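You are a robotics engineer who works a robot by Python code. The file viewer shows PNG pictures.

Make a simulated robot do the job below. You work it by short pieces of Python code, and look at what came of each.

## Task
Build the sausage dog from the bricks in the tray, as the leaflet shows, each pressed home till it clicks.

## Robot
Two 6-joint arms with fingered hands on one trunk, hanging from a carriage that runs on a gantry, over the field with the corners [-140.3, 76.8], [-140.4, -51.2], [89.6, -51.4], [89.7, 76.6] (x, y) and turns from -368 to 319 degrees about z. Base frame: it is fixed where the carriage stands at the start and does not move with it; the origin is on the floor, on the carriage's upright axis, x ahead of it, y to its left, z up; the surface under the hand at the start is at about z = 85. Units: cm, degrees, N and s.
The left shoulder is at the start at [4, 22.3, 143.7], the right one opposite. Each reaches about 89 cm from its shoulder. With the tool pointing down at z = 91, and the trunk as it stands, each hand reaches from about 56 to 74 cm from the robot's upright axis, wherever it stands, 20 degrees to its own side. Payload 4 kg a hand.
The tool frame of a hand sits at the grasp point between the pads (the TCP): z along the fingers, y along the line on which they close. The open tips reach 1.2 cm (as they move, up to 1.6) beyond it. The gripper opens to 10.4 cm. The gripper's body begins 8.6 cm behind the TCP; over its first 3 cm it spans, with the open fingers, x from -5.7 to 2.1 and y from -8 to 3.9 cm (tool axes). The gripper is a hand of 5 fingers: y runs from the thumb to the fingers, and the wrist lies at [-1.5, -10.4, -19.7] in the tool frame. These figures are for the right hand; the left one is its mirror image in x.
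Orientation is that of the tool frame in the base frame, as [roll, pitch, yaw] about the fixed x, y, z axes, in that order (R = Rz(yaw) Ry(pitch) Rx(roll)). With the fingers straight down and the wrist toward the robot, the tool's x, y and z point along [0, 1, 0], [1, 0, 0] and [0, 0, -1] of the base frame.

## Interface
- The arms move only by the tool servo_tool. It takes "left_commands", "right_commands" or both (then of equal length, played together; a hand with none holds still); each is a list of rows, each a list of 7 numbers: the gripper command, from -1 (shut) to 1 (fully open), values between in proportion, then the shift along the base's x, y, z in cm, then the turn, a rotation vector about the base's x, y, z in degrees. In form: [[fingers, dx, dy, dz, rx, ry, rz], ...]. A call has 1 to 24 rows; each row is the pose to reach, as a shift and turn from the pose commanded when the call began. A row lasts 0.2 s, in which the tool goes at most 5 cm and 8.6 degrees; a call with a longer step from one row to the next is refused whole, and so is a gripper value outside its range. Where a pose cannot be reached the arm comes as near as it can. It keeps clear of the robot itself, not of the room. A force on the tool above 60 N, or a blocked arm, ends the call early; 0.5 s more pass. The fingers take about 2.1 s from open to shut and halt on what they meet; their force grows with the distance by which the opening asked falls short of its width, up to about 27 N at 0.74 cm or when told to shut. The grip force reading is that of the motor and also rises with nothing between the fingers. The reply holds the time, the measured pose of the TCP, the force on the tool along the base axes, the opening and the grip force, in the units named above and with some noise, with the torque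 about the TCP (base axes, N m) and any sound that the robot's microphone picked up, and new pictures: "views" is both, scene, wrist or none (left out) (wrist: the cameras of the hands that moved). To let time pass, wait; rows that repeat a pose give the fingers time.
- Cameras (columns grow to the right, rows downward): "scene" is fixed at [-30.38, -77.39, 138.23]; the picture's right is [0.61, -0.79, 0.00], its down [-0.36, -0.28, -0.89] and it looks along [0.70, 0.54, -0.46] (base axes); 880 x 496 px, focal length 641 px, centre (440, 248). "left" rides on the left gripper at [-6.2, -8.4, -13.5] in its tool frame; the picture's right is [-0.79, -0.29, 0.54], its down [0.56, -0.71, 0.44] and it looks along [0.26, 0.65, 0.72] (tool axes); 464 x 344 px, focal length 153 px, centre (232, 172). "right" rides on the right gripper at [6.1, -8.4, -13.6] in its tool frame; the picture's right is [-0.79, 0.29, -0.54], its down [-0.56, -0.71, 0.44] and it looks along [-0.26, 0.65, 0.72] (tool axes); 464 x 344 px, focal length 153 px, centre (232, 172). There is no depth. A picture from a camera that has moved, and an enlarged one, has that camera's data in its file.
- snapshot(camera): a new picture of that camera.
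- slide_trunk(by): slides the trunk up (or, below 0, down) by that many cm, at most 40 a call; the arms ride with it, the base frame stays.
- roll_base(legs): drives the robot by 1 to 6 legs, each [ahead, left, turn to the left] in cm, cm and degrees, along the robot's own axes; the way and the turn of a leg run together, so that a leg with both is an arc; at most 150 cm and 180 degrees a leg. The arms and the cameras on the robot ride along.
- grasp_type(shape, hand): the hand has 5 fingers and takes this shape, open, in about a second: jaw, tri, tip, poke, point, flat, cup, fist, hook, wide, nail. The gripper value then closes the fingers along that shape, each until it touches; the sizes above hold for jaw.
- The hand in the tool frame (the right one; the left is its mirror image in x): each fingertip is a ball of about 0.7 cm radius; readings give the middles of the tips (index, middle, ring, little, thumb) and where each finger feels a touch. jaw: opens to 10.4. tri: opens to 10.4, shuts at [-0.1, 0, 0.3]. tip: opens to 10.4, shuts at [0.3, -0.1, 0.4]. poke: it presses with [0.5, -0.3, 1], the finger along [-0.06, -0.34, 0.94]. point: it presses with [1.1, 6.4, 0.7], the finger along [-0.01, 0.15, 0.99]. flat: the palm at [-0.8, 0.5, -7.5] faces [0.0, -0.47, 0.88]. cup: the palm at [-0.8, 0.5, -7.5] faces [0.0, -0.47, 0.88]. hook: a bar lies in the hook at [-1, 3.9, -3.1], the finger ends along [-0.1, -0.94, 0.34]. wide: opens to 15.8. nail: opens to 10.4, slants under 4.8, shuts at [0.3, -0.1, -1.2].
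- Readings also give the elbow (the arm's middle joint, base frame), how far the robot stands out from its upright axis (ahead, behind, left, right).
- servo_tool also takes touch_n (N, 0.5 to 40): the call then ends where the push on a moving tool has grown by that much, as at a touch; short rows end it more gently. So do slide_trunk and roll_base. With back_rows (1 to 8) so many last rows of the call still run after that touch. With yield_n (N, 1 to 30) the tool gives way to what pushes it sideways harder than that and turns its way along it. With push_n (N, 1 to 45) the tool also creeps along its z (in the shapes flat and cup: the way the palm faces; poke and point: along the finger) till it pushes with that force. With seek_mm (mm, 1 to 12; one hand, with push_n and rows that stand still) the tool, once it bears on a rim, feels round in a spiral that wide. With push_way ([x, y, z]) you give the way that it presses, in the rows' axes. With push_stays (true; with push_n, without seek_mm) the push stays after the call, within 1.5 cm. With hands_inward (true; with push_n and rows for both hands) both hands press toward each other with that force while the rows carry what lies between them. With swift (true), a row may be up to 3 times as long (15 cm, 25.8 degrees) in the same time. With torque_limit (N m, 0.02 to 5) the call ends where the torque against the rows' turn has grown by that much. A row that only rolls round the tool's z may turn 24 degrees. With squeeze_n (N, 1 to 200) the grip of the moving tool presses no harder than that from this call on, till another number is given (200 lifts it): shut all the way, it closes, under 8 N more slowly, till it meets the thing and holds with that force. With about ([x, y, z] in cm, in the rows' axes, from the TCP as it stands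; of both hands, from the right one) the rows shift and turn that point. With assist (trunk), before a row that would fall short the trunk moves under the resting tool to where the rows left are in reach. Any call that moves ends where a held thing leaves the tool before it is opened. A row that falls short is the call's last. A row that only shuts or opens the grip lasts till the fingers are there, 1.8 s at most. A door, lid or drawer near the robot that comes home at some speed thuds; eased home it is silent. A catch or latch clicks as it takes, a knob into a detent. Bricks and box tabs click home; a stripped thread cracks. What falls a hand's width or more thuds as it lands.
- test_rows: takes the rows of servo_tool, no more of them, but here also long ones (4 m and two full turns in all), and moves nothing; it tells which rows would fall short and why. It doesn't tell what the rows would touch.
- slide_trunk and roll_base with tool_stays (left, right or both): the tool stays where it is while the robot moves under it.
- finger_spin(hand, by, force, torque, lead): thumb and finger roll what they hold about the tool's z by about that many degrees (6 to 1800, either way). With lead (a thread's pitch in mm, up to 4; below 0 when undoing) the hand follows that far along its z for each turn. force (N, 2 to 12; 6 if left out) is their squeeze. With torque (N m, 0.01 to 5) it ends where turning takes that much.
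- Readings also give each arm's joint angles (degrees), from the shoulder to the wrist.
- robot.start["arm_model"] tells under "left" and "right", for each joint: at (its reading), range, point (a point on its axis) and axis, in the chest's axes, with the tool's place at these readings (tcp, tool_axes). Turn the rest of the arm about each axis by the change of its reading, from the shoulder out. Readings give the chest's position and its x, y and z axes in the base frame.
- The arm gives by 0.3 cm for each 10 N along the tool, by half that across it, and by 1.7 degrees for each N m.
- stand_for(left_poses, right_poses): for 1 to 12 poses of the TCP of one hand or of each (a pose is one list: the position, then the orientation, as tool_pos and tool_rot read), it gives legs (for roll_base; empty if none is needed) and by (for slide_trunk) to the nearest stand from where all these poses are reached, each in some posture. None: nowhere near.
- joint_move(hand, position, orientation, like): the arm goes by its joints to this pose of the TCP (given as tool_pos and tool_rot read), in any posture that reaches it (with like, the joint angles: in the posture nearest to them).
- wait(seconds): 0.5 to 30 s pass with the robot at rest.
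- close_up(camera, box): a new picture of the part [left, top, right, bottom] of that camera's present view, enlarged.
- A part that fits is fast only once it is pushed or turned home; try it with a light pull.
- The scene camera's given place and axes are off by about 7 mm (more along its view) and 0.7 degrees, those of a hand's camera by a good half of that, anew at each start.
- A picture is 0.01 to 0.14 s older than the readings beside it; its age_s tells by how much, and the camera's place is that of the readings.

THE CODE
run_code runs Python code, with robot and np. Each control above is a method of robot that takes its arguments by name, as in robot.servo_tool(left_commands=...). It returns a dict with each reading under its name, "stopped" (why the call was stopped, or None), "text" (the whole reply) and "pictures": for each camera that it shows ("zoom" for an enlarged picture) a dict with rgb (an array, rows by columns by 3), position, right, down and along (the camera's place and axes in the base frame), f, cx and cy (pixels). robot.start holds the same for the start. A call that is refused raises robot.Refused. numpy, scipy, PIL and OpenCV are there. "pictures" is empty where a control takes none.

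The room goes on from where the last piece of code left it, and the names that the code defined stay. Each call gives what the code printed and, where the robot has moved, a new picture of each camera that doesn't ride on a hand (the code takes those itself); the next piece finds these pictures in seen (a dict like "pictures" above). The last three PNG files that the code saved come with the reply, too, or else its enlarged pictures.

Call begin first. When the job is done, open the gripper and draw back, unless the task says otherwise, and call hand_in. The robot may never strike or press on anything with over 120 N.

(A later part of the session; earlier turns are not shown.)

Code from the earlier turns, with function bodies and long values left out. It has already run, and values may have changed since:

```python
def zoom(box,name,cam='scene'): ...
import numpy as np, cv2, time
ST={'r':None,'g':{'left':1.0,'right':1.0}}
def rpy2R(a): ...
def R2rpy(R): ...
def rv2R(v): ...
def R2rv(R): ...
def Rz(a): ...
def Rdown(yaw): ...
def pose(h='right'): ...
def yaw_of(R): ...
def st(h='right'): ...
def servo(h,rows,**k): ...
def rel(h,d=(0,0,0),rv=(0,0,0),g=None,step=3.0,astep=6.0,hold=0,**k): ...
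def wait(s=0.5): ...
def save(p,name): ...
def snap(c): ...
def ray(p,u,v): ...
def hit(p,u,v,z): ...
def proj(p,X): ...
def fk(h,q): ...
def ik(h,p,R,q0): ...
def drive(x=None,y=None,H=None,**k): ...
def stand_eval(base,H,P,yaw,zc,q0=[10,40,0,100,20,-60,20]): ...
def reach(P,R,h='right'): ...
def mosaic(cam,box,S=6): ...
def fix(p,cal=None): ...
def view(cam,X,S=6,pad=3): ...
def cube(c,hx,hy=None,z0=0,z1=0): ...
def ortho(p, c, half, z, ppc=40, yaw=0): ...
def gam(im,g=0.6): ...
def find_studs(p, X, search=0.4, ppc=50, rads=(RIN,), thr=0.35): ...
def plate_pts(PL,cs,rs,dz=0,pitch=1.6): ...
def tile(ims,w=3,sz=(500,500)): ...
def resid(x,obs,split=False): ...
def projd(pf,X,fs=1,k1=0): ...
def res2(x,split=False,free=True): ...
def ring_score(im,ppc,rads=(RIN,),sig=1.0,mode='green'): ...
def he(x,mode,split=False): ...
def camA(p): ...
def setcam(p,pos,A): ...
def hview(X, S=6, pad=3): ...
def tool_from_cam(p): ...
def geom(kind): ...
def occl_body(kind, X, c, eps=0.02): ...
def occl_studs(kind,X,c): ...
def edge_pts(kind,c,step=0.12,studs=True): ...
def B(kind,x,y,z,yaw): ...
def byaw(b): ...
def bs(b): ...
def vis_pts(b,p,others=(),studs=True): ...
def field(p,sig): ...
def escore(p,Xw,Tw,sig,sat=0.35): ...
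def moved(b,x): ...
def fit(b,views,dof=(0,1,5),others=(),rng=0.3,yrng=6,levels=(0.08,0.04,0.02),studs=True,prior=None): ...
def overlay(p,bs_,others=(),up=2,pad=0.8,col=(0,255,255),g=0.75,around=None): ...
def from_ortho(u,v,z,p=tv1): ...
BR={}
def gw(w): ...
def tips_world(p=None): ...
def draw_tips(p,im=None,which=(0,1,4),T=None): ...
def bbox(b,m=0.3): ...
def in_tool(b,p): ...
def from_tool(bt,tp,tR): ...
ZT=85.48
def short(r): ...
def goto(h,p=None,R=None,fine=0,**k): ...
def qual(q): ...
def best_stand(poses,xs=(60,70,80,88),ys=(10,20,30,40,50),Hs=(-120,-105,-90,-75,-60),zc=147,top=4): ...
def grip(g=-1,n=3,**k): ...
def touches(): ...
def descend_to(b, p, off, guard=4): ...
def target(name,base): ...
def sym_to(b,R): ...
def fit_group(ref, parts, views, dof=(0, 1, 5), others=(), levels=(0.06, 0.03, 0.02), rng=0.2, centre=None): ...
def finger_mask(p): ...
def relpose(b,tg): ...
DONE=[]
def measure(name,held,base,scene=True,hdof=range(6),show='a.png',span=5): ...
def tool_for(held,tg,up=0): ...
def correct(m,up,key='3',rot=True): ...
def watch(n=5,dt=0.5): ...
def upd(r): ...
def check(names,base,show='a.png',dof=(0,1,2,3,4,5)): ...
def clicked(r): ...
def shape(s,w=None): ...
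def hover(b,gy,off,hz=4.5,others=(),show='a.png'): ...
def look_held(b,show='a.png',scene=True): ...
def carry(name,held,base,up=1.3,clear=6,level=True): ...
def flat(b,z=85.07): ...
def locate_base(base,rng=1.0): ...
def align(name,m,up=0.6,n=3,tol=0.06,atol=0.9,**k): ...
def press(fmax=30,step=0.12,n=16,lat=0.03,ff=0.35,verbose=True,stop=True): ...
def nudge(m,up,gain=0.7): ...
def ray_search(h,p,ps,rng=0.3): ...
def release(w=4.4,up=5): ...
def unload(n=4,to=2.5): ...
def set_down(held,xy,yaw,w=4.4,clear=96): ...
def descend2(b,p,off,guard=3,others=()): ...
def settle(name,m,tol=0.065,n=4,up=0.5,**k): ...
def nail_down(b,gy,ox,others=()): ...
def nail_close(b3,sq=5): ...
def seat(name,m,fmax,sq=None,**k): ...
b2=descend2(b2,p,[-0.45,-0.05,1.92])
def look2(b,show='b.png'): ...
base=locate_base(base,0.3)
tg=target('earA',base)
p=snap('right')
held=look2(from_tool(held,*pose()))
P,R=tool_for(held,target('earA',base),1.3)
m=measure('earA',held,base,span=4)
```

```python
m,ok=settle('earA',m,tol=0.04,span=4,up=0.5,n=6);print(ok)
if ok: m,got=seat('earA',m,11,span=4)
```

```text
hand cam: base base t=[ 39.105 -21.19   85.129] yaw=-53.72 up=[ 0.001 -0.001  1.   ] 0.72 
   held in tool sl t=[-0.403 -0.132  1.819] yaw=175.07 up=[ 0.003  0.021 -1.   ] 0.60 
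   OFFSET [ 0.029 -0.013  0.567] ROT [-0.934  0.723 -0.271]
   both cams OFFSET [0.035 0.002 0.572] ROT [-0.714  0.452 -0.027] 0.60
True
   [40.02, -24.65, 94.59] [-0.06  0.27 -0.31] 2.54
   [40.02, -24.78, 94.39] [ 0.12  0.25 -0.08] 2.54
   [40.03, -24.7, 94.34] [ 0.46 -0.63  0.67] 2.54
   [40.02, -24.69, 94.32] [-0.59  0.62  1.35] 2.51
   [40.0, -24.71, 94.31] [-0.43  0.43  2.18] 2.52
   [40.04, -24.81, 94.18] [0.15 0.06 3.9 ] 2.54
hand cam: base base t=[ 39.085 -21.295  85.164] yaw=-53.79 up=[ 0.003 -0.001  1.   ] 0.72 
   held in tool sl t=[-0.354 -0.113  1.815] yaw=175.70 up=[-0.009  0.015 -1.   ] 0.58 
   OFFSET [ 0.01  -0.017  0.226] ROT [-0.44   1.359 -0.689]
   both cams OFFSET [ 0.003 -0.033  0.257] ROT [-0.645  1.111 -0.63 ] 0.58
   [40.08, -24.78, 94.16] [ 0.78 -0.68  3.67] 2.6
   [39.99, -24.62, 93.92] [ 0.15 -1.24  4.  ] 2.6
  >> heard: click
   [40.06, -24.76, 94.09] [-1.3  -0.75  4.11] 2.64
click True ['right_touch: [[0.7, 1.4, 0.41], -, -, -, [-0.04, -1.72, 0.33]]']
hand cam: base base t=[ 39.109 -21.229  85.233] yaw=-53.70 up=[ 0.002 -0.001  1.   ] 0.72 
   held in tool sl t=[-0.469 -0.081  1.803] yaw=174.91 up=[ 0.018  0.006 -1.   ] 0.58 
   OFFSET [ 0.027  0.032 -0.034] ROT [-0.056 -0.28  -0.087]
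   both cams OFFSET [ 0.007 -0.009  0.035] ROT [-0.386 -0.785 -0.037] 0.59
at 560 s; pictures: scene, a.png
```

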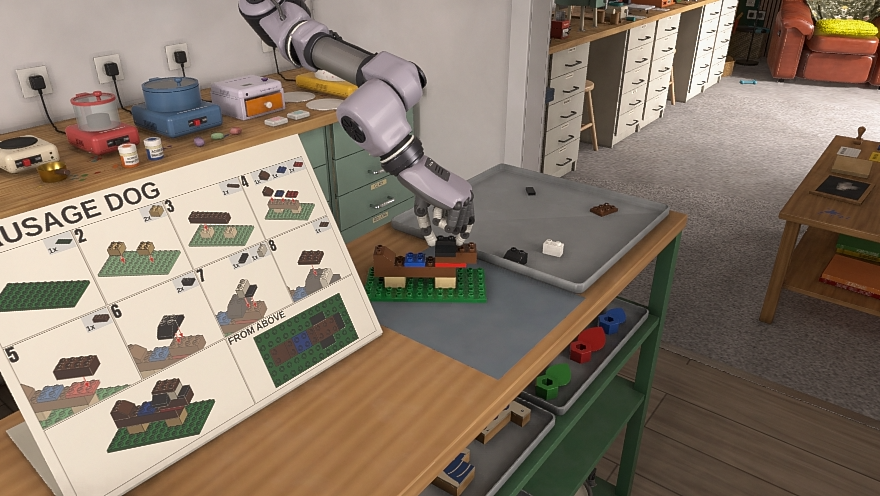

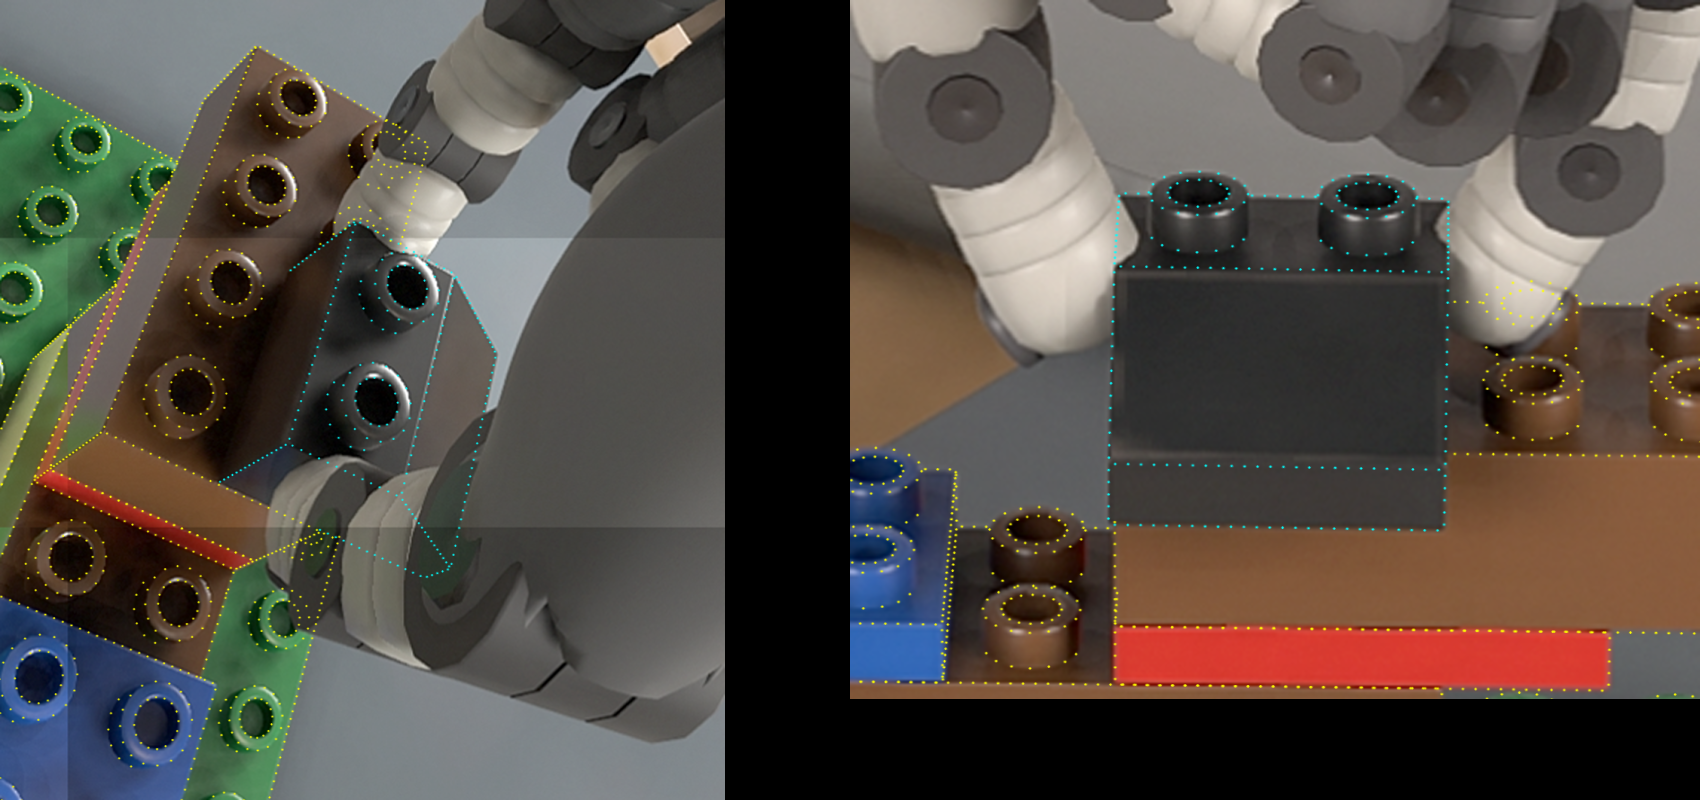

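```python
press(7,n=2,stop=False);release(w=4.2,up=7)
c=check(['earA'],flat(m['base']),show='b.png');DONE.append('earA');base=flat(c['base'])
for yw in (12,-168):print(reach([60,-21,87.3],Rdown(yw)),reach([60,-21,96],Rdown(yw)))
r=goto('right',[50,-26,102]);b=BR['ear1'];gy=byaw(b)+90-360
b2,p=hover(b,gy,[-0.45,-0.05,1.9]);st()
```

```text
[39.97, -24.68, 93.87] [-0.16  0.33  7.79] 2.65
base base t=[ 39.113 -21.214  85.124] yaw=-53.69 up=[ 0.    -0.003  1.   ] 0.70
earA OFFSET [ 0.002 -0.012  0.037] ROT [-0.209 -0.878  0.316] 0.62
(array([  21.,   22.,    0.,   57.,   57.,  -90., -106.]), 0.0, 25, array([ 57.,   5., 118.]), array([ 50., -25., 107.])) (array([ 16.,  28.,   0.,  80.,  65., -99., -90.]), 0.0, 16, array([ 53.,   7., 119.]), array([ 50., -25., 116.]))
(array([  9.,  -1.,   0.,  67., -38., -79.,  98.]), 0.0, 22, array([ 69.,  13., 113.]), array([ 70., -17., 107.])) (array([  8.,  -1.,   0.,  85., -38., -92.,  88.]), 0.0, 22, array([ 69.,  14., 113.]), array([ 70., -17., 116.]))
sl t=[ 53.476 -28.928  85.644] yaw=176.29 up=[0. 0. 1.] 0.62 | in tool sl t=[-0.678  0.076  4.184] yaw=-179.29 up=[-0.003  0.    -1.   ]
right p [ 54.09 -28.96  89.88] yaw -93.0 z [-0.002  0.    -1.   ] F [0.36, 0.11, 0.23] w 4.29 gf 0.1 q [6.3, 19.5, 0.0, 76.6, 11.1, -47.4, 13.7] base [87.69, 29.57, -78.6] chest 146.93
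at 572 s; pictures: scene, b.png, a.png
```

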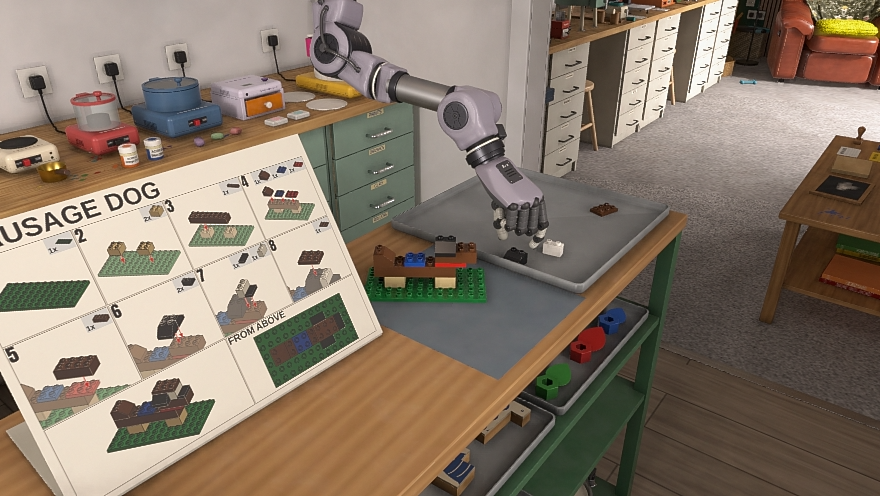

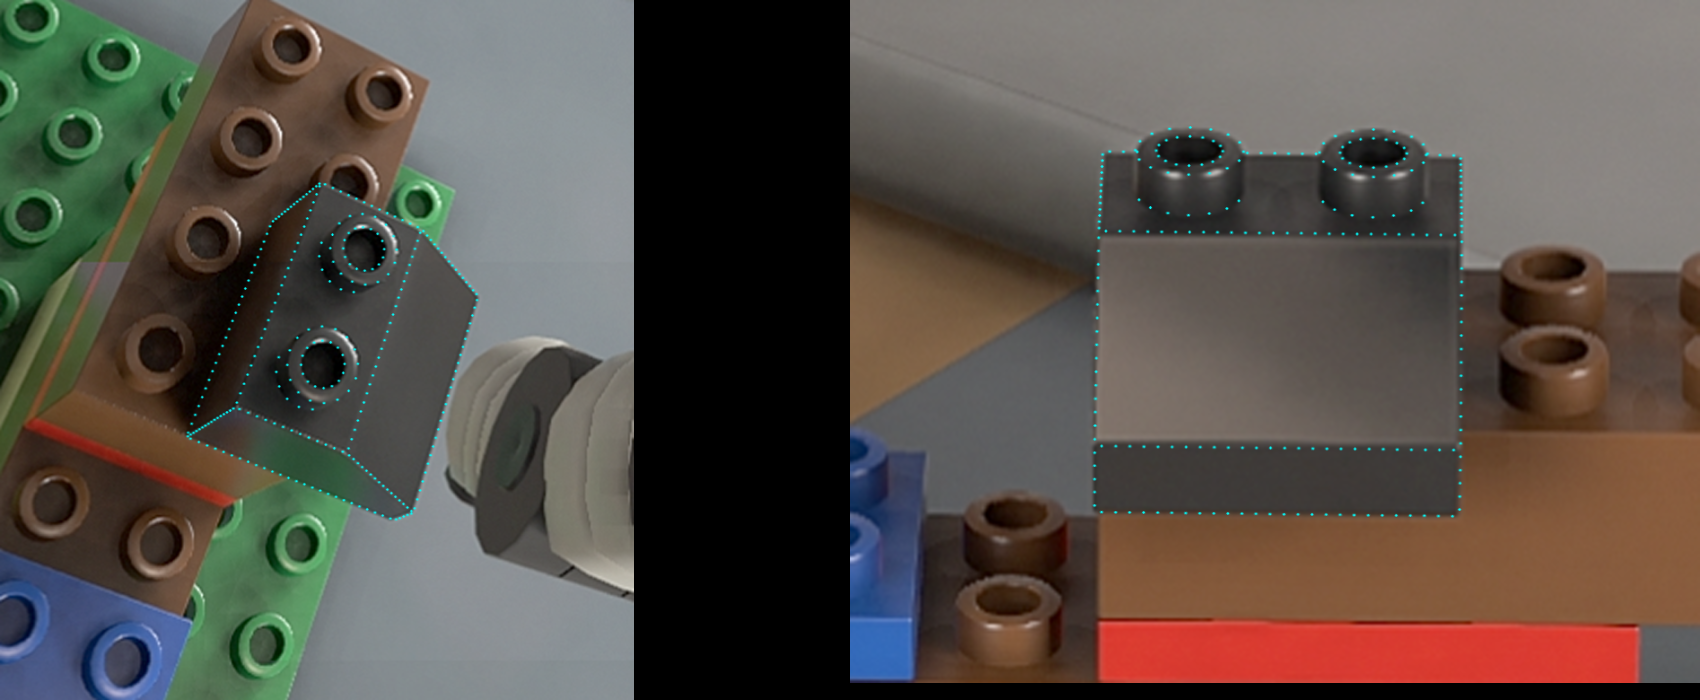

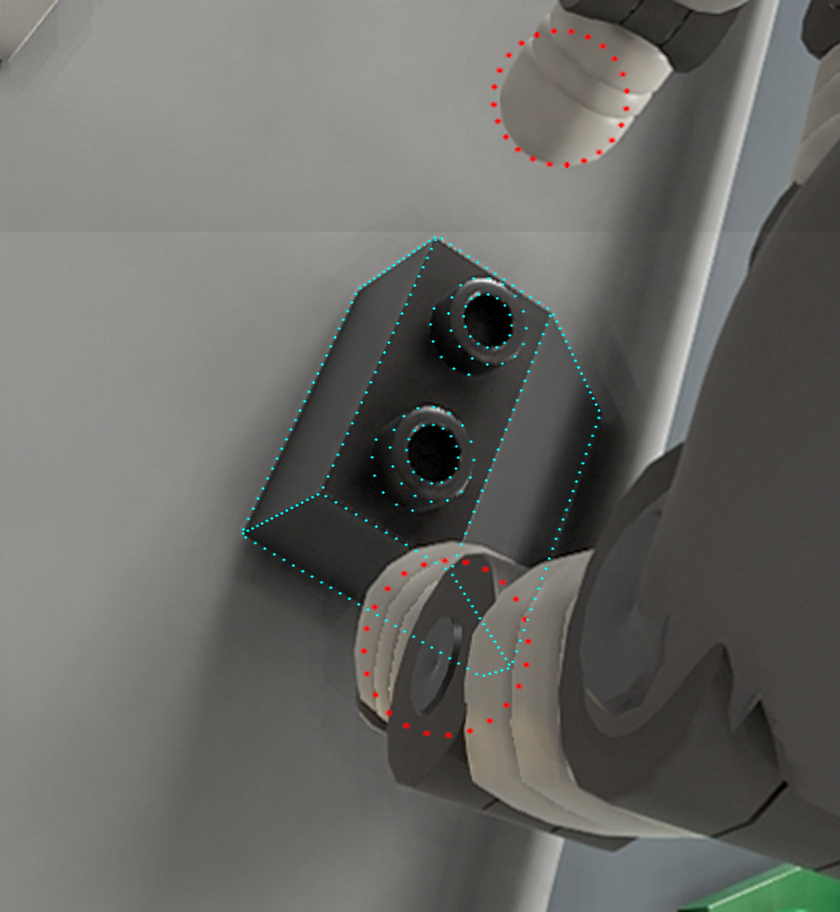

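```python
b2=fit(flat(b2,ZT),[p],rng=0.2,yrng=0)
b2=descend2(b2,p,[-0.4,-0.05,1.85]);r=grip(-1,squeeze_n=11);st()
rel('right',[0,0,3],step=0.7);wait()
held=look2(dict(b2,t=b2['t']+[0,0,3]))
goto('right',[57,-25,94],Rdown(-45))
BR['ear1']=set_down(held,[59,-21],12,clear=94)
```

```text
low sl t=[-0.394  0.016  2.525] yaw=-179.40 up=[-0.003 -0.    -1.   ] 0.61
right p [ 53.68 -29.08  87.34] yaw -93.0 z [-0.002  0.    -1.   ] F [0.3, -0.22, 0.16] w 4.29 gf 0.0 q [8.2, 18.6, 0.0, 69.8, 11.4, -42.5, 11.9] base [87.69, 29.57, -78.6] chest 146.93
right p [ 53.68 -29.07  87.34] yaw -93.0 z [-0.002  0.    -1.   ] F [-0.25, -0.18, 0.06] w 2.82 gf 11.5 q [8.1, 18.6, 0.0, 69.7, 11.4, -42.5, 11.9] base [87.69, 29.57, -78.6] chest 146.93
held sl t=[-0.395 -0.125  1.656] yaw=176.14 up=[-0.006 -0.006 -1.   ] 0.65 2.82 ['right_touch: [[0.71, 1.32, 0.33], -, -, -, [-0.11, -1.69, 0.23]]']
(array([  21.,   23.,    0.,   57.,   58.,  -90., -107.]), 0.0, 25, array([ 56.,   5., 119.]), array([ 49., -24., 107.]))
STOPPED: stopped in row 9 (right hand): the force on the tool changed by as much as was asked; the commanded pose now lies on the row's line, as far along as the tool got
right p [ 58.95 -20.32  87.27] yaw 11.9 z [-0.     0.002 -1.   ] F [0.14, -0.16, 1.1] w 2.85 gf 11.0 q [19.9, 24.0, 0.0, 58.4, 58.6, -90.4, -105.7] base [87.69, 29.57, -78.6] chest 146.93
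sl t=[ 58.855 -20.699  85.48 ] yaw=-75.17 up=[0. 0. 1.] 0.65
at 594 s; pictures: scene, b.png, a.png
```

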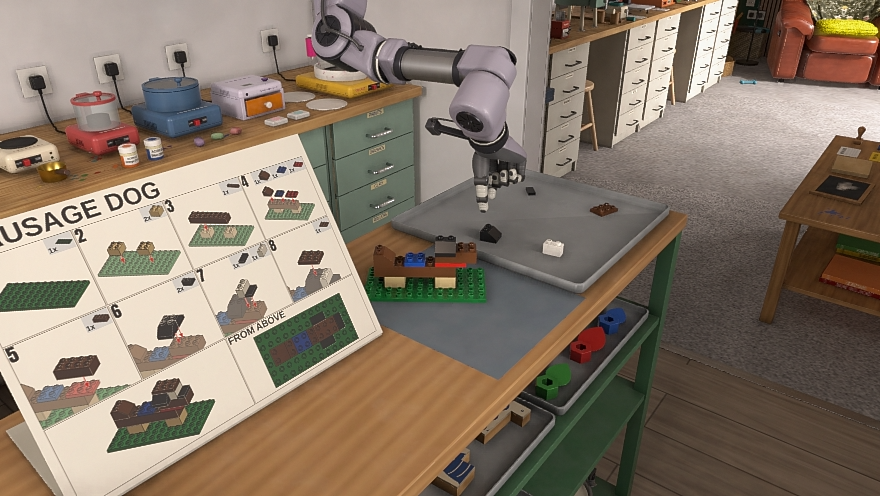

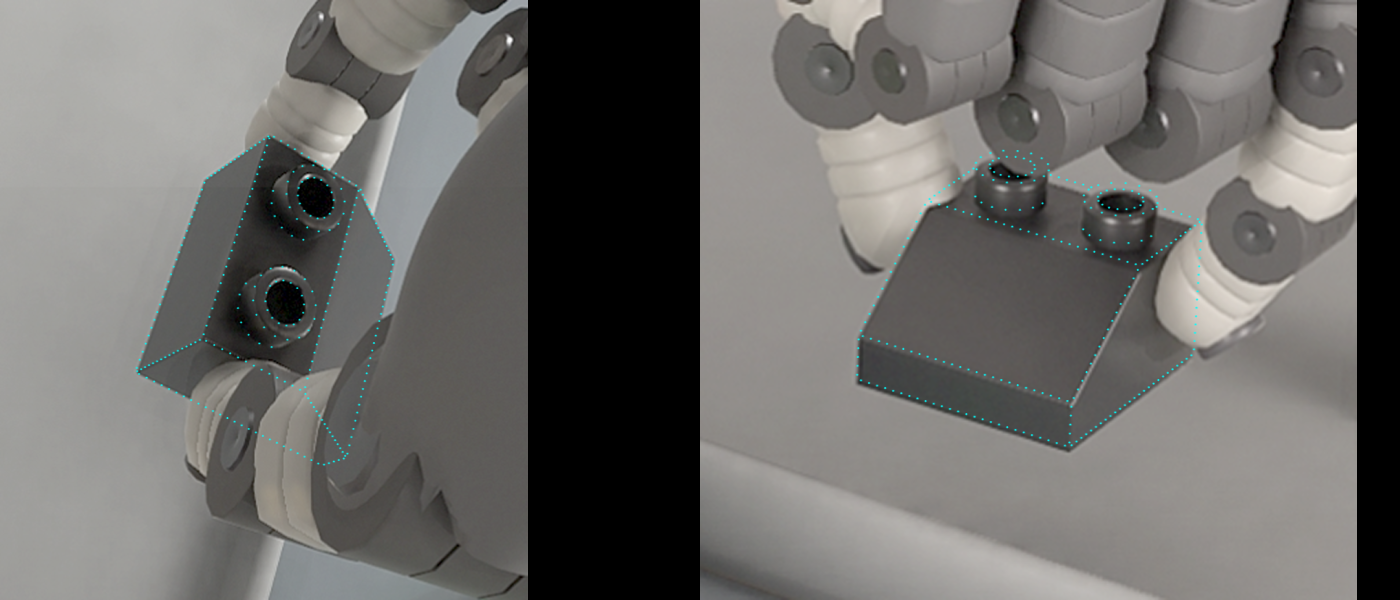

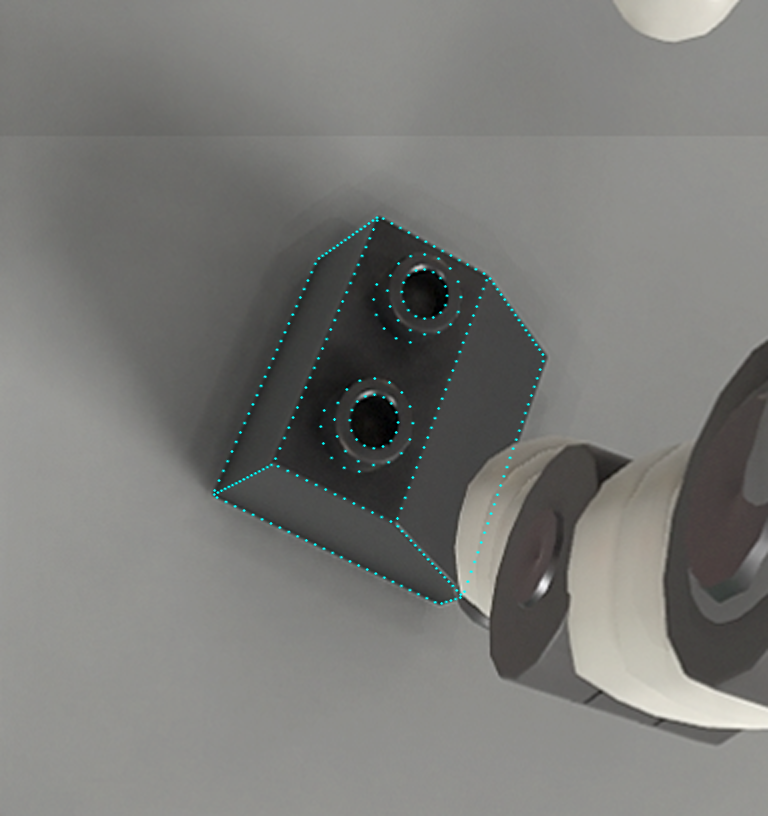

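```python
b=BR['ear1'];gy=byaw(b)-90
goto('right',[59,-21,96],Rdown(-60));goto('right',[59,-21,96],Rdown(-130))
off=[0.9,-0.05,1.92]
b2,p=hover(b,gy,off,show=None);b2=fit(flat(b2,ZT),[p],rng=0.2,yrng=0)
b2=descend2(b2,p,off);r=grip(-1,squeeze_n=11);st()
rel('right',[0,0,3],step=0.7);wait()
held=look2(dict(b2,t=b2['t']+[0,0,3]))
```

```text
sl t=[ 58.72  -20.717  85.49 ] yaw=-75.33 up=[0. 0. 1.] 0.66 | in tool sl t=[ 1.003 -0.012  4.487] yaw=0.16 up=[ 0.008  0.004 -1.   ]
low sl t=[0.805 0.1   2.492] yaw=0.03 up=[ 0.007  0.004 -1.   ] 0.67
right p [ 58.55 -19.81  87.27] yaw -165.2 z [-0.003 -0.01  -1.   ] F [-0.14, 0.0, -0.1] w 4.41 gf 0.1 q [5.4, 1.1, 0.0, 72.1, -37.1, -77.7, 95.1] base [87.69, 29.57, -78.6] chest 146.93
right p [ 58.55 -19.82  87.29] yaw -165.2 z [-0.003 -0.01  -1.   ] F [0.02, 0.01, -0.09] w 2.74 gf 10.7 q [5.5, 1.1, 0.0, 72.1, -37.1, -77.7, 95.1] base [87.69, 29.57, -78.6] chest 146.93
held sl t=[ 0.841 -0.224  1.809] yaw=-4.24 up=[ 0.01   0.006 -1.   ] 0.69 2.74 ['right_touch: [[0.75, 1.43, 0.42], -, -, -, [-0.12, -1.67, 0.34]]']
at 611 s; pictures: scene, b.png
```

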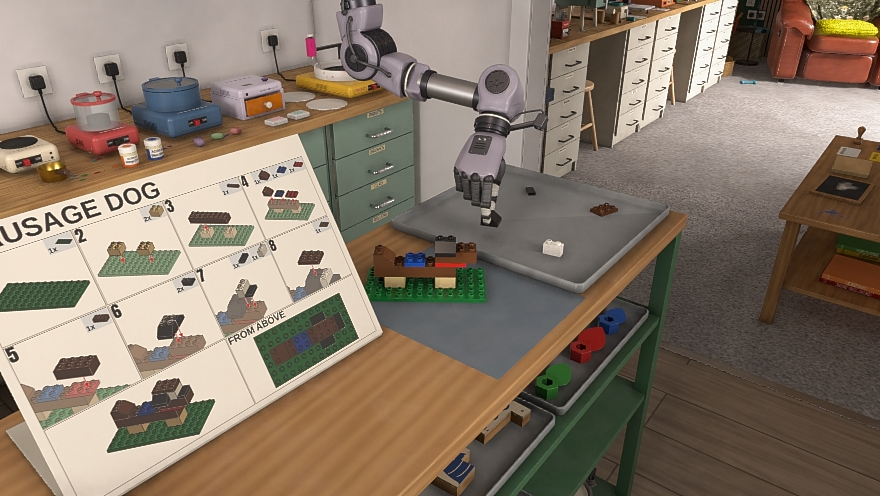

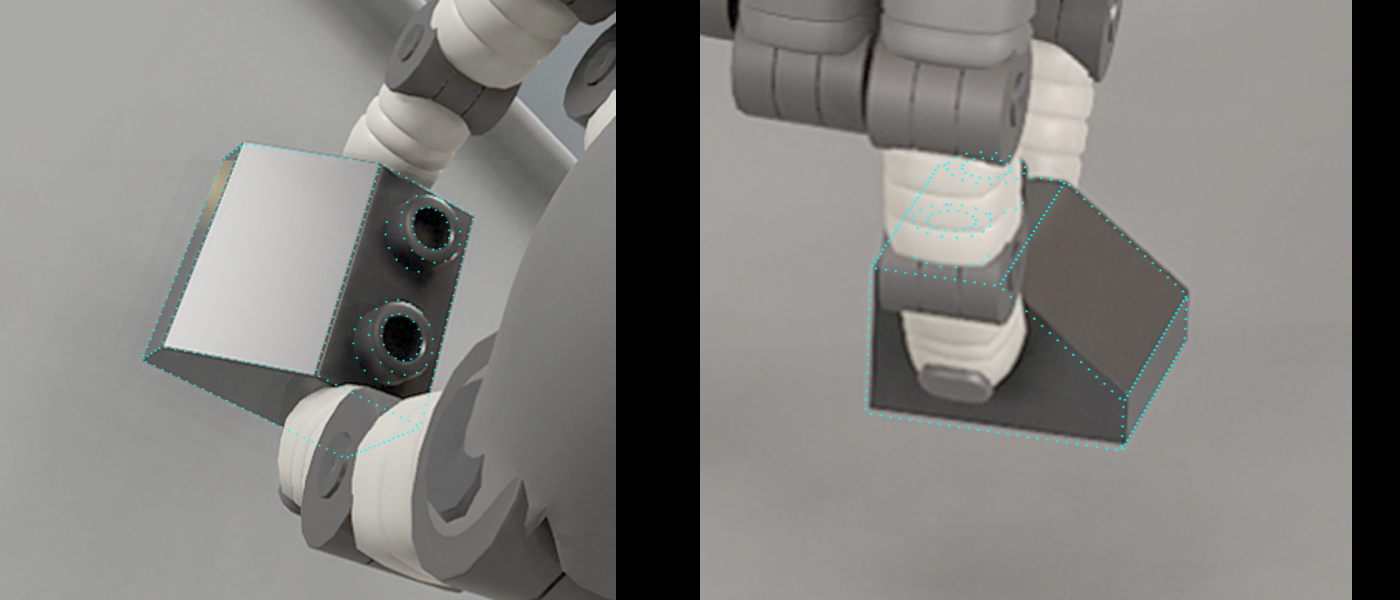

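```python
src=r'''
def ray_search(h,p,ps,rng=0.3,others=()):
    d=h['t']-p['position'];d/=np.linalg.norm(d);X,T,_=vis_pts(h,ps,others);X=X@h['R'].T+h['t'];T=T@h['R'].T
    if len(X)<10:return h
    s=max(0.8,0.025*ps['f']/((h['t']-ps['position'])@ps['along']));ts=np.arange(-rng,rng+.001,0.02)
    sc=[escore(ps,X+t*d,T,s).mean()*(1-0.3*(t/rng)**2) for t in ts];return dict(h,t=h['t']+ts[int(np.argmax(sc))]*d)
def measure(name,held,base,scene=True,hdof=range(6),show='a.png',span=4):
    tg=target(name,base);hb=from_tool(held,*pose())
    reg=np.vstack([bbox(hb,1),bbox(tg,2.5),bbox(dict(tg,t=np.r_[tg['t'][:2],base['t'][2]]),span)])
    p=hview(reg);p['mask']=finger_mask(p);hb=from_tool(held,*tool_from_cam(p));hb=sym_to(hb,tg['R'])
    parts=[base]+[target(n,base) for n in DONE]
    b2=fit_group(base,parts,[p],dof=(0,1,5),others=[hb],centre=tg['t'],rng=0.3,levels=(0.06,0.03))
    b2=fit_group(b2,[b2]+[target(n,b2) for n in DONE],[p],dof=range(6),others=[hb],centre=tg['t'],rng=0,levels=(0.03,0.018))
    tg2=target(name,b2);oth=[target(n,b2) for n in DONE if target(n,b2)['t'][2]>tg2['t'][2]-0.3]
    h2=fit(hb,[p],dof=hdof,rng=0.1,yrng=0,levels=(0.05,0.03,0.018),others=oth)
    d,rv=relpose(h2,tg2);print('base',b2['t'],'%.2f %.2f'%(byaw(b2),b2['score']),'| held',bs(in_tool(h2,p)),'%.2f'%h2['score'],'\n   hand OFFSET',d,'ROT',rv)
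    ar=np.vstack([bbox(h2,1),bbox(tg2,1.5)])
    out=dict(p=p,base=b2,h=h2,tg=tg2,d=d,rv=rv,held=in_tool(h2,p))
    ps=view('scene',reg);ps['mask']=finger_mask(ps,0.8)
    b3=fit_group(b2,[b2]+[target(n,b2) for n in DONE],[ps],dof=(0,1,5),others=[h2],centre=tg['t'],rng=0.2,levels=(0.06,0.03))
    dR=b2['R']@b3['R'].T;ps=setcam(ps,b2['t']+dR@(ps['position']-b3['t']),dR@camA(ps))
    h3=fit(ray_search(h2,p,ps,others=oth),[p,ps],dof=range(6),rng=0,levels=(0.03,0.02),others=oth);d3,rv3=relpose(h3,tg2);print('   both OFFSET',d3,'ROT',rv3,'%.2f'%h3['score'])
    out.update(ps=ps,h3=h3,d3=d3,rv3=rv3)
    if show:
        al=[h3,b2]+[target(n,b2) for n in DONE];save(tile([overlay(p,al,up=2,around=ar,g=0.6),overlay(ps,al,up=3,around=ar,g=0.6)],2,(850,800)),show)
    return out
def nudge_to(m,want,gain=0.8):
    d=(m['d3']-[want[0],want[1],0])*[gain,gain,1];return correct(dict(m,d3=d),want[2],rot=np.abs(m['rv3']).max()>0.6)
'''
open('lib2.py','a').write(src);exec(src)
goto('right',[58,-21,101],step=2);goto('right',[54,-22,101],Rdown(-100));base=locate_base(base,0.3)
tg=target('earB',base);P,R=tool_for(held,tg,1.3);P=P+tg['R']@[0.5,0,0];print(P,yaw_of(R),reach(P,R))
goto('right',P+[3,2,6],R,step=2);goto('right',P+[0,0,2],R,step=1.5,fine=1);wait()
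m=measure('earB',held,base)
```

```text
scene base base t=[ 39.08  -21.246  85.07 ] yaw=-53.72 up=[0. 0. 1.] 0.66
[ 42.051 -23.22   95.212] -57.95979257855508 (array([ -4.,  50.,   0.,  81.,  74., -48., -38.]), 0.0, 62, array([ 41.,  15., 125.]), array([ 35., -15., 115.]))
base [ 39.174 -21.194  85.139] -53.57 0.70 | held sl t=[ 0.893 -0.237  1.773] yaw=-3.75 up=[ 0.017  0.011 -1.   ] 0.62 
   hand OFFSET [ 0.521 -0.183  3.16 ] ROT [ 0.301  0.39  -0.388]
   both OFFSET [ 0.527 -0.169  3.188] ROT [ 0.226  0.551 -0.486] 0.65
at 619 s; pictures: scene, a.png
```

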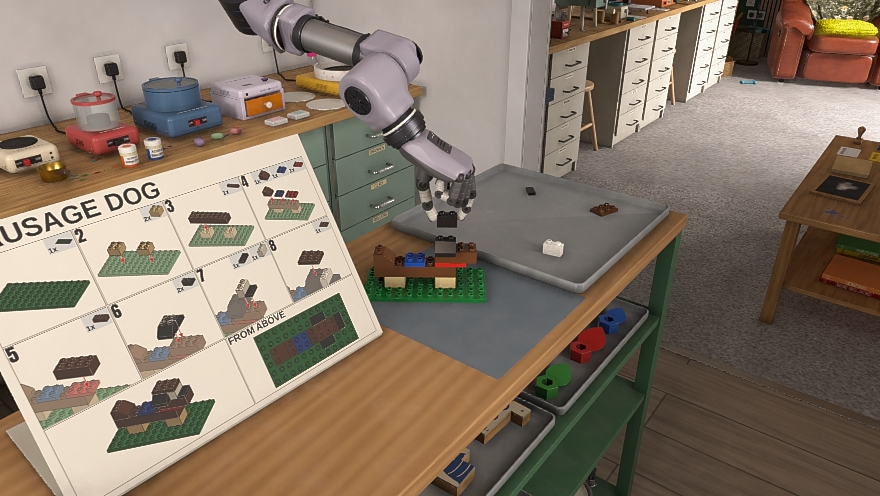

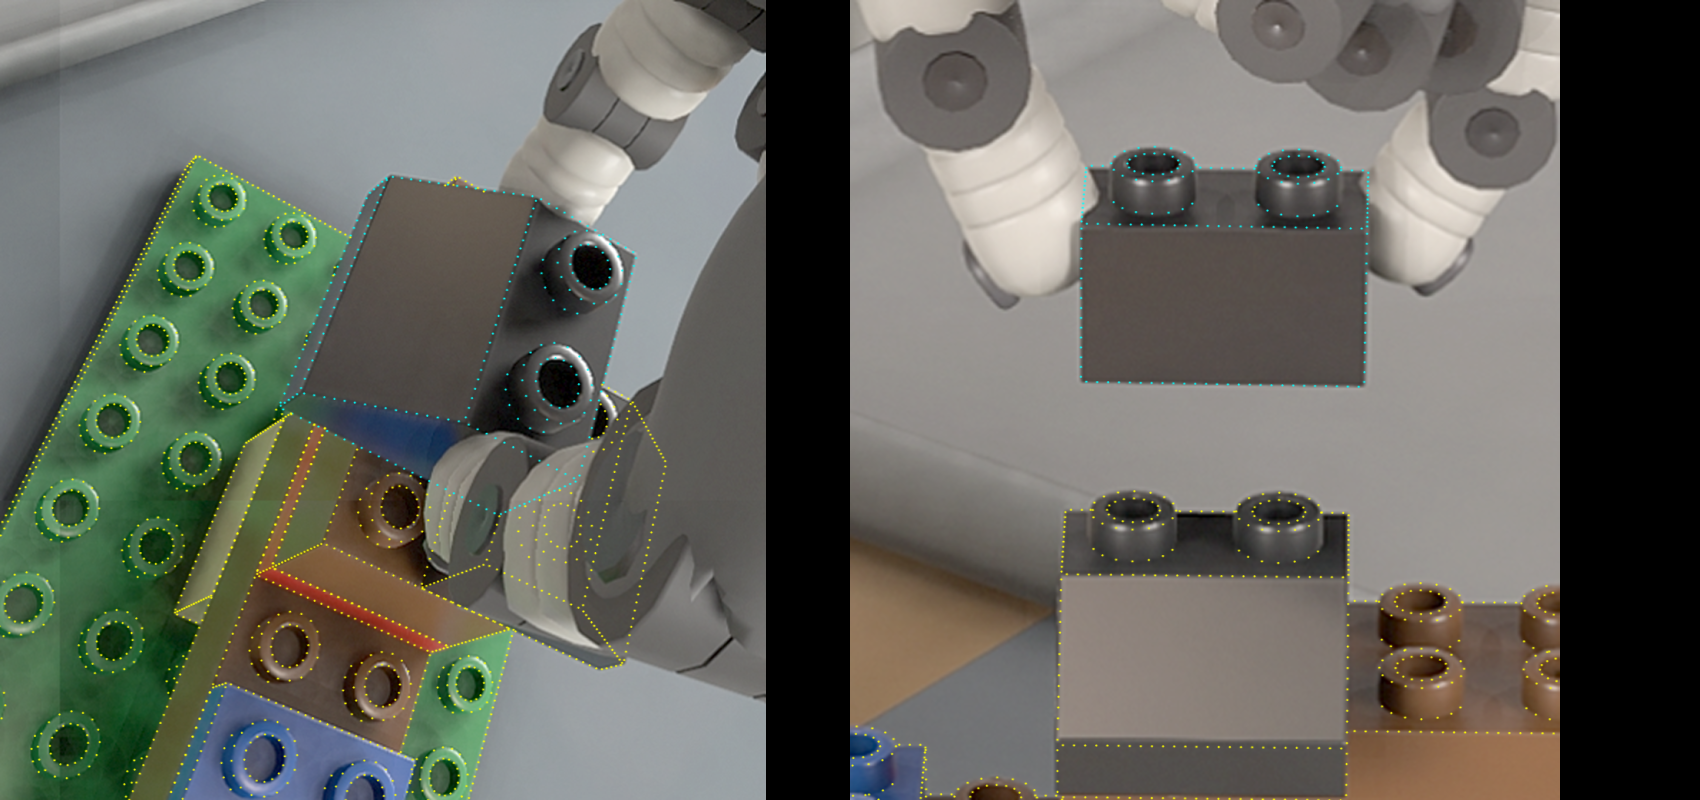

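```python
nudge_to(m,[0.35,0,0.7]);wait();st();m=measure('earB',m['held'],m['base'],show=None)
nudge_to(m,[0.08,0,0.55]);wait();st();m=measure('earB',m['held'],m['base'])
```

```text
right p [ 42.09 -23.44  94.48] yaw -57.7 z [ 0.009 -0.001 -1.   ] F [0.39, 0.12, -0.22] w 2.69 gf 10.9 q [-3.1, 48.9, 0.0, 78.8, 73.6, -48.7, -39.9] base [87.69, 29.57, -78.6] chest 146.93
base [ 39.116 -21.165  85.128] -53.62 0.71 | held sl t=[ 0.902 -0.241  1.746] yaw=-3.81 up=[ 0.015  0.006 -1.   ] 0.64 
   hand OFFSET [ 0.432 -0.209  0.594] ROT [ 0.025  0.378 -0.304]
   both OFFSET [ 0.432 -0.211  0.584] ROT [ 0.138  0.226 -0.342] 0.65
right p [ 41.64 -23.6   94.43] yaw -57.9 z [ 0.01  0.   -1.  ] F [-0.36, -0.17, -0.42] w 2.69 gf 11.1 q [-2.9, 49.2, 0.0, 78.0, 74.4, -48.8, -40.7] base [87.69, 29.57, -78.6] chest 146.93
base [ 39.123 -21.257  85.151] -53.70 0.71 | held sl t=[ 0.899 -0.251  1.732] yaw=-3.69 up=[ 0.02   0.006 -1.   ] 0.63 
   hand OFFSET [0.099 0.05  0.581] ROT [ 0.048  0.649 -0.445]
   both OFFSET [0.108 0.057 0.572] ROT [ 0.247 -0.061 -0.346] 0.63
at 622 s; pictures: scene, a.png
```

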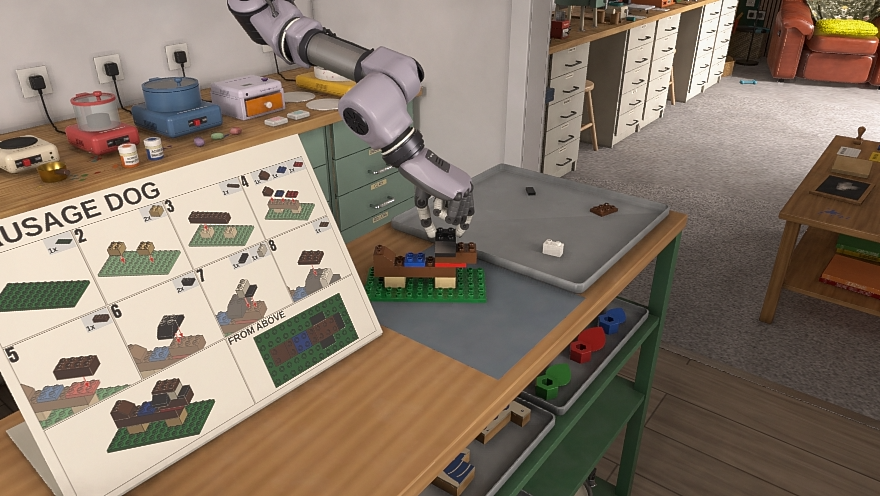

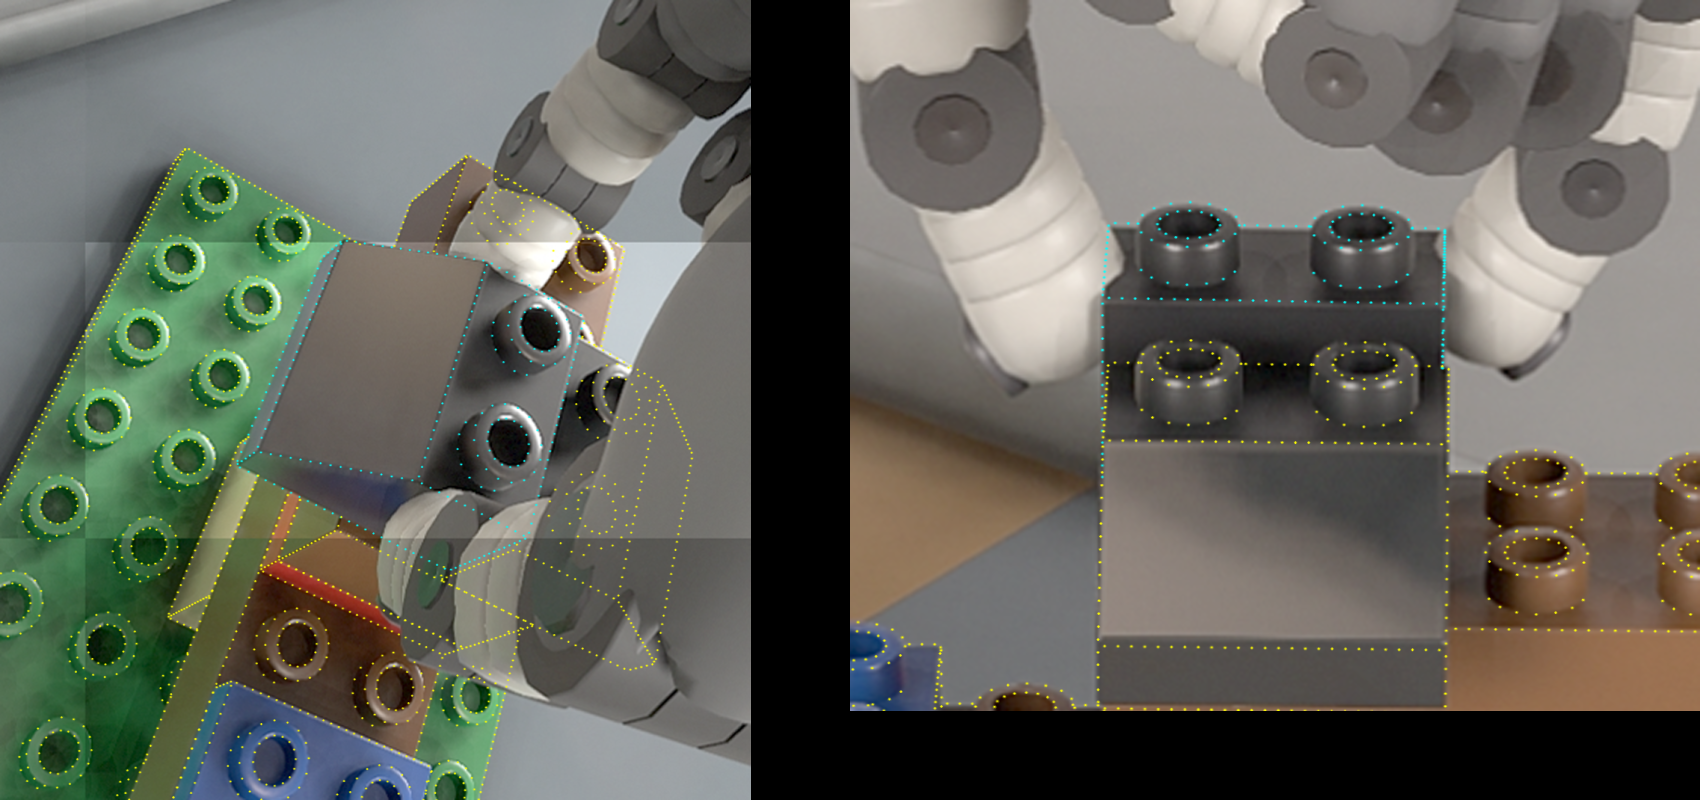

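```python
m,ok=settle('earB',m,tol=0.04,up=0.5,n=6);print(ok);st()
if ok: m,got=seat('earB',m,11)
```

```text
base [ 39.062 -21.212  85.114] -53.73 0.71 | held sl t=[ 0.896 -0.246  1.74 ] yaw=-3.69 up=[ 0.02   0.007 -1.   ] 0.62 
   hand OFFSET [0.002 0.044 0.574] ROT [ 0.113  0.707 -0.438]
   both OFFSET [0.    0.043 0.553] ROT [ 0.365  0.461 -0.448] 0.63
base [ 39.115 -21.186  85.19 ] -53.67 0.71 | held sl t=[ 0.898 -0.24   1.754] yaw=-3.84 up=[ 0.014  0.008 -1.   ] 0.62 
   hand OFFSET [-0.003  0.033  0.442] ROT [ 0.111  0.315 -0.284]
   both OFFSET [-0.002  0.034  0.442] ROT [ 0.083  0.276 -0.285] 0.63
True
right p [ 41.64 -23.52  94.3 ] yaw -57.8 z [ 0.01  0.   -1.  ] F [-0.41, -0.11, 0.01] w 2.69 gf 11.1 q [-2.5, 49.0, 0.0, 77.5, 74.5, -48.9, -41.2] base [87.69, 29.57, -78.6] chest 146.93
   [41.53, -23.44, 94.19] [ 0.36 -0.24  0.12] 2.69
   [41.65, -23.66, 94.3] [-0.39 -0.09  0.03] 2.68
   [41.65, -23.66, 94.25] [-0.26  0.77  2.01] 2.69
   [41.62, -23.63, 94.18] [ 1.07 -0.42  2.1 ] 2.71
   [41.64, -23.63, 94.13] [0.4  0.57 4.  ] 2.71
base [ 39.125 -21.222  85.182] -53.72 0.71 | held sl t=[ 0.906 -0.231  1.7  ] yaw=-3.89 up=[ 0.021  0.005 -1.   ] 0.62 
   hand OFFSET [ 0.003 -0.008  0.274] ROT [ 0.018  0.75  -0.199]
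   both OFFSET [ 0.003 -0.005  0.264] ROT [ 0.145  0.549 -0.32 ] 0.64
   [41.49, -23.64, 94.1] [ 0.74 -0.46  3.82] 2.72
   [41.66, -23.54, 94.06] [ 0.92 -0.61  4.14] 2.72
   [41.68, -23.51, 94.03] [ 1.2  -1.35  4.25] 2.72
   [41.6, -23.46, 93.7] [-0.59 -0.31  6.04] 2.72
   [41.59, -23.48, 93.67] [-1.49  0.08  8.35] 2.73
   [41.61, -23.47, 93.66] [-2.28 -0.49  8.81] 2.73
  >> heard: click
   [41.63, -23.46, 93.66] [-1.37 -0.47 10.91] 2.73
click True ['right_touch: [[0.64, 1.38, 0.39], -, -, -, [-0.01, -1.7, 0.32]]']
base [ 39.058 -21.218  85.067] -53.73 0.70 | held sl t=[ 0.853 -0.2    1.629] yaw=-4.29 up=[ 0.016  0.005 -1.   ] 0.65 
   hand OFFSET [-0.009 -0.025 -0.049] ROT [-0.074  0.644  0.192]
   both OFFSET [-0.001  0.002 -0.   ] ROT [-0.141  1.034 -0.062] 0.66
at 635 s; pictures: scene, a.png
```

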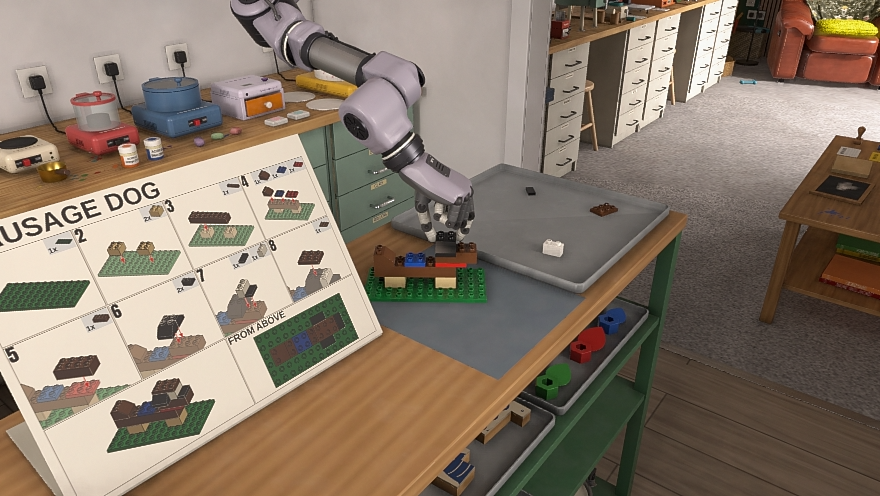

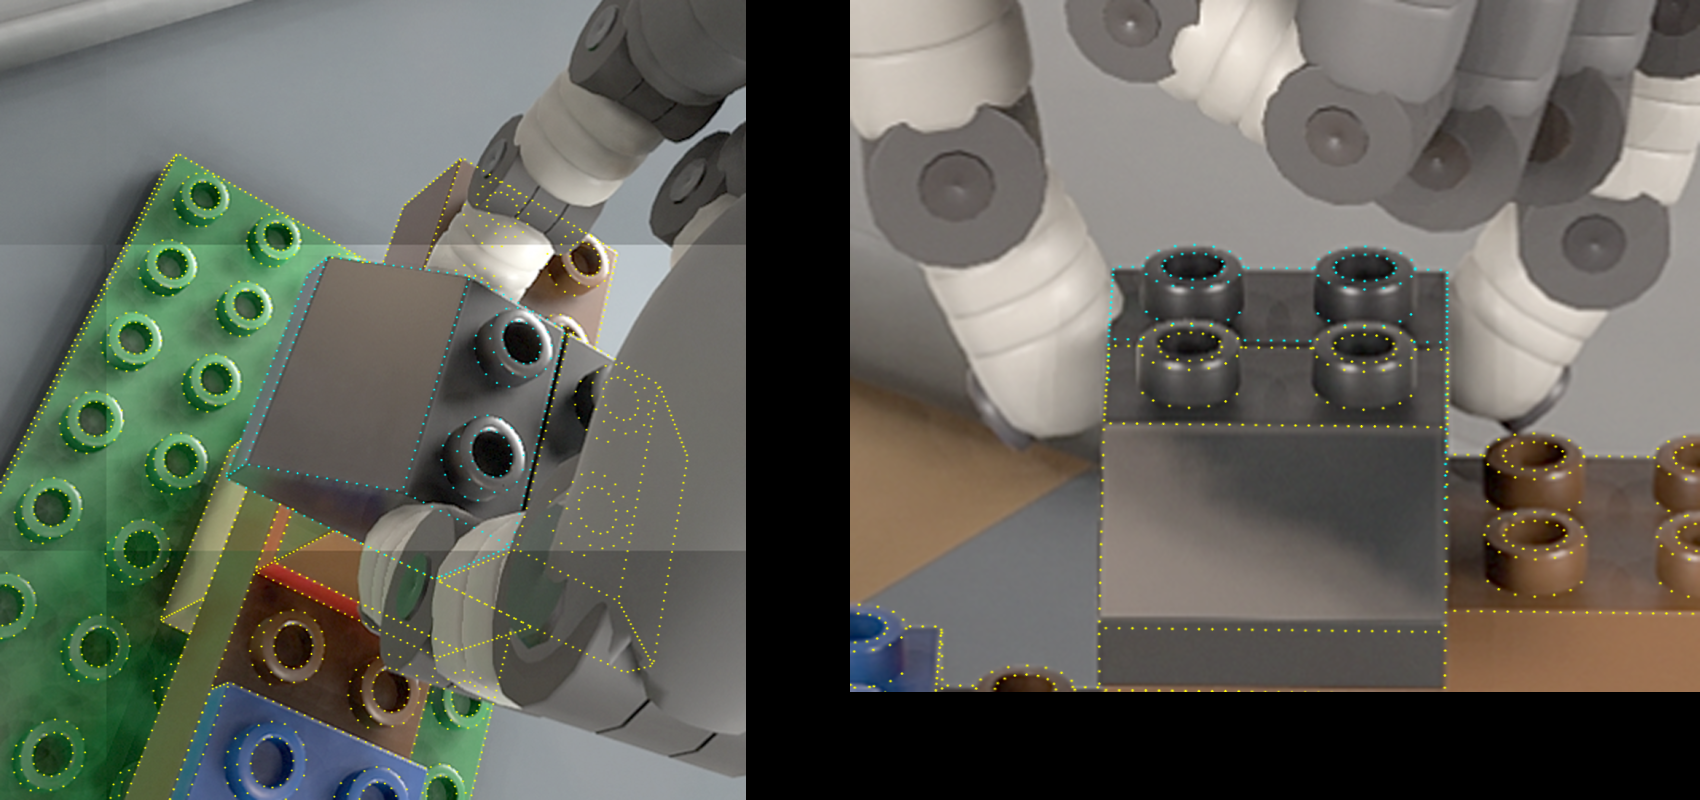

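```python
release(w=4.2,up=7)
c=check(['earA','earB'],flat(m['base']),show='b.png');DONE.append('earB');base=flat(c['base'])
b=BR['nose'];gy=byaw(b)-97.5
PS=[(b['t']+[0,0,-0.4],gy),(b['t']+[0,0,10],gy)]
for x in best_stand(PS,xs=(80,88),ys=(30,40,48),Hs=(-60,-50,-40),top=4):print(x)
```

```text
base base t=[ 39.093 -21.283  85.186] yaw=-53.67 up=[ 0.002 -0.002  1.   ] 0.70
earA OFFSET [ 0.031 -0.008  0.025] ROT [-0.007 -1.266 -0.087] 0.67
earB OFFSET [ 0.015 -0.003 -0.007] ROT [-0.242 -0.214  0.198] 0.64
(np.float64(14.0), 88, 48, -40, [array([  4.,  17.,   0.,  65., -19., -79., 109.]), array([ -0.,  22.,   0.,  89., -14., -98., 103.])])
(np.float64(10.0), 80, 48, -40, [array([ 14.,  10.,   0.,  55., -27., -79., 110.]), array([ 11.,  12.,   0.,  79., -24., -98., 101.])])
(np.float64(10.0), 88, 40, -40, [array([ -7.,  11.,   0.,  80., -24., -84., 111.]), array([ -10.,   15.,    0.,  101.,  -20., -102.,  104.])])
(np.float64(8.0), 88, 48, -50, [array([ 15.,   8.,   0.,  54., -31., -74., 103.]), array([ 11.,  10.,   0.,  79., -27., -92.,  93.])])
at 642 s; pictures: scene, b.png
```

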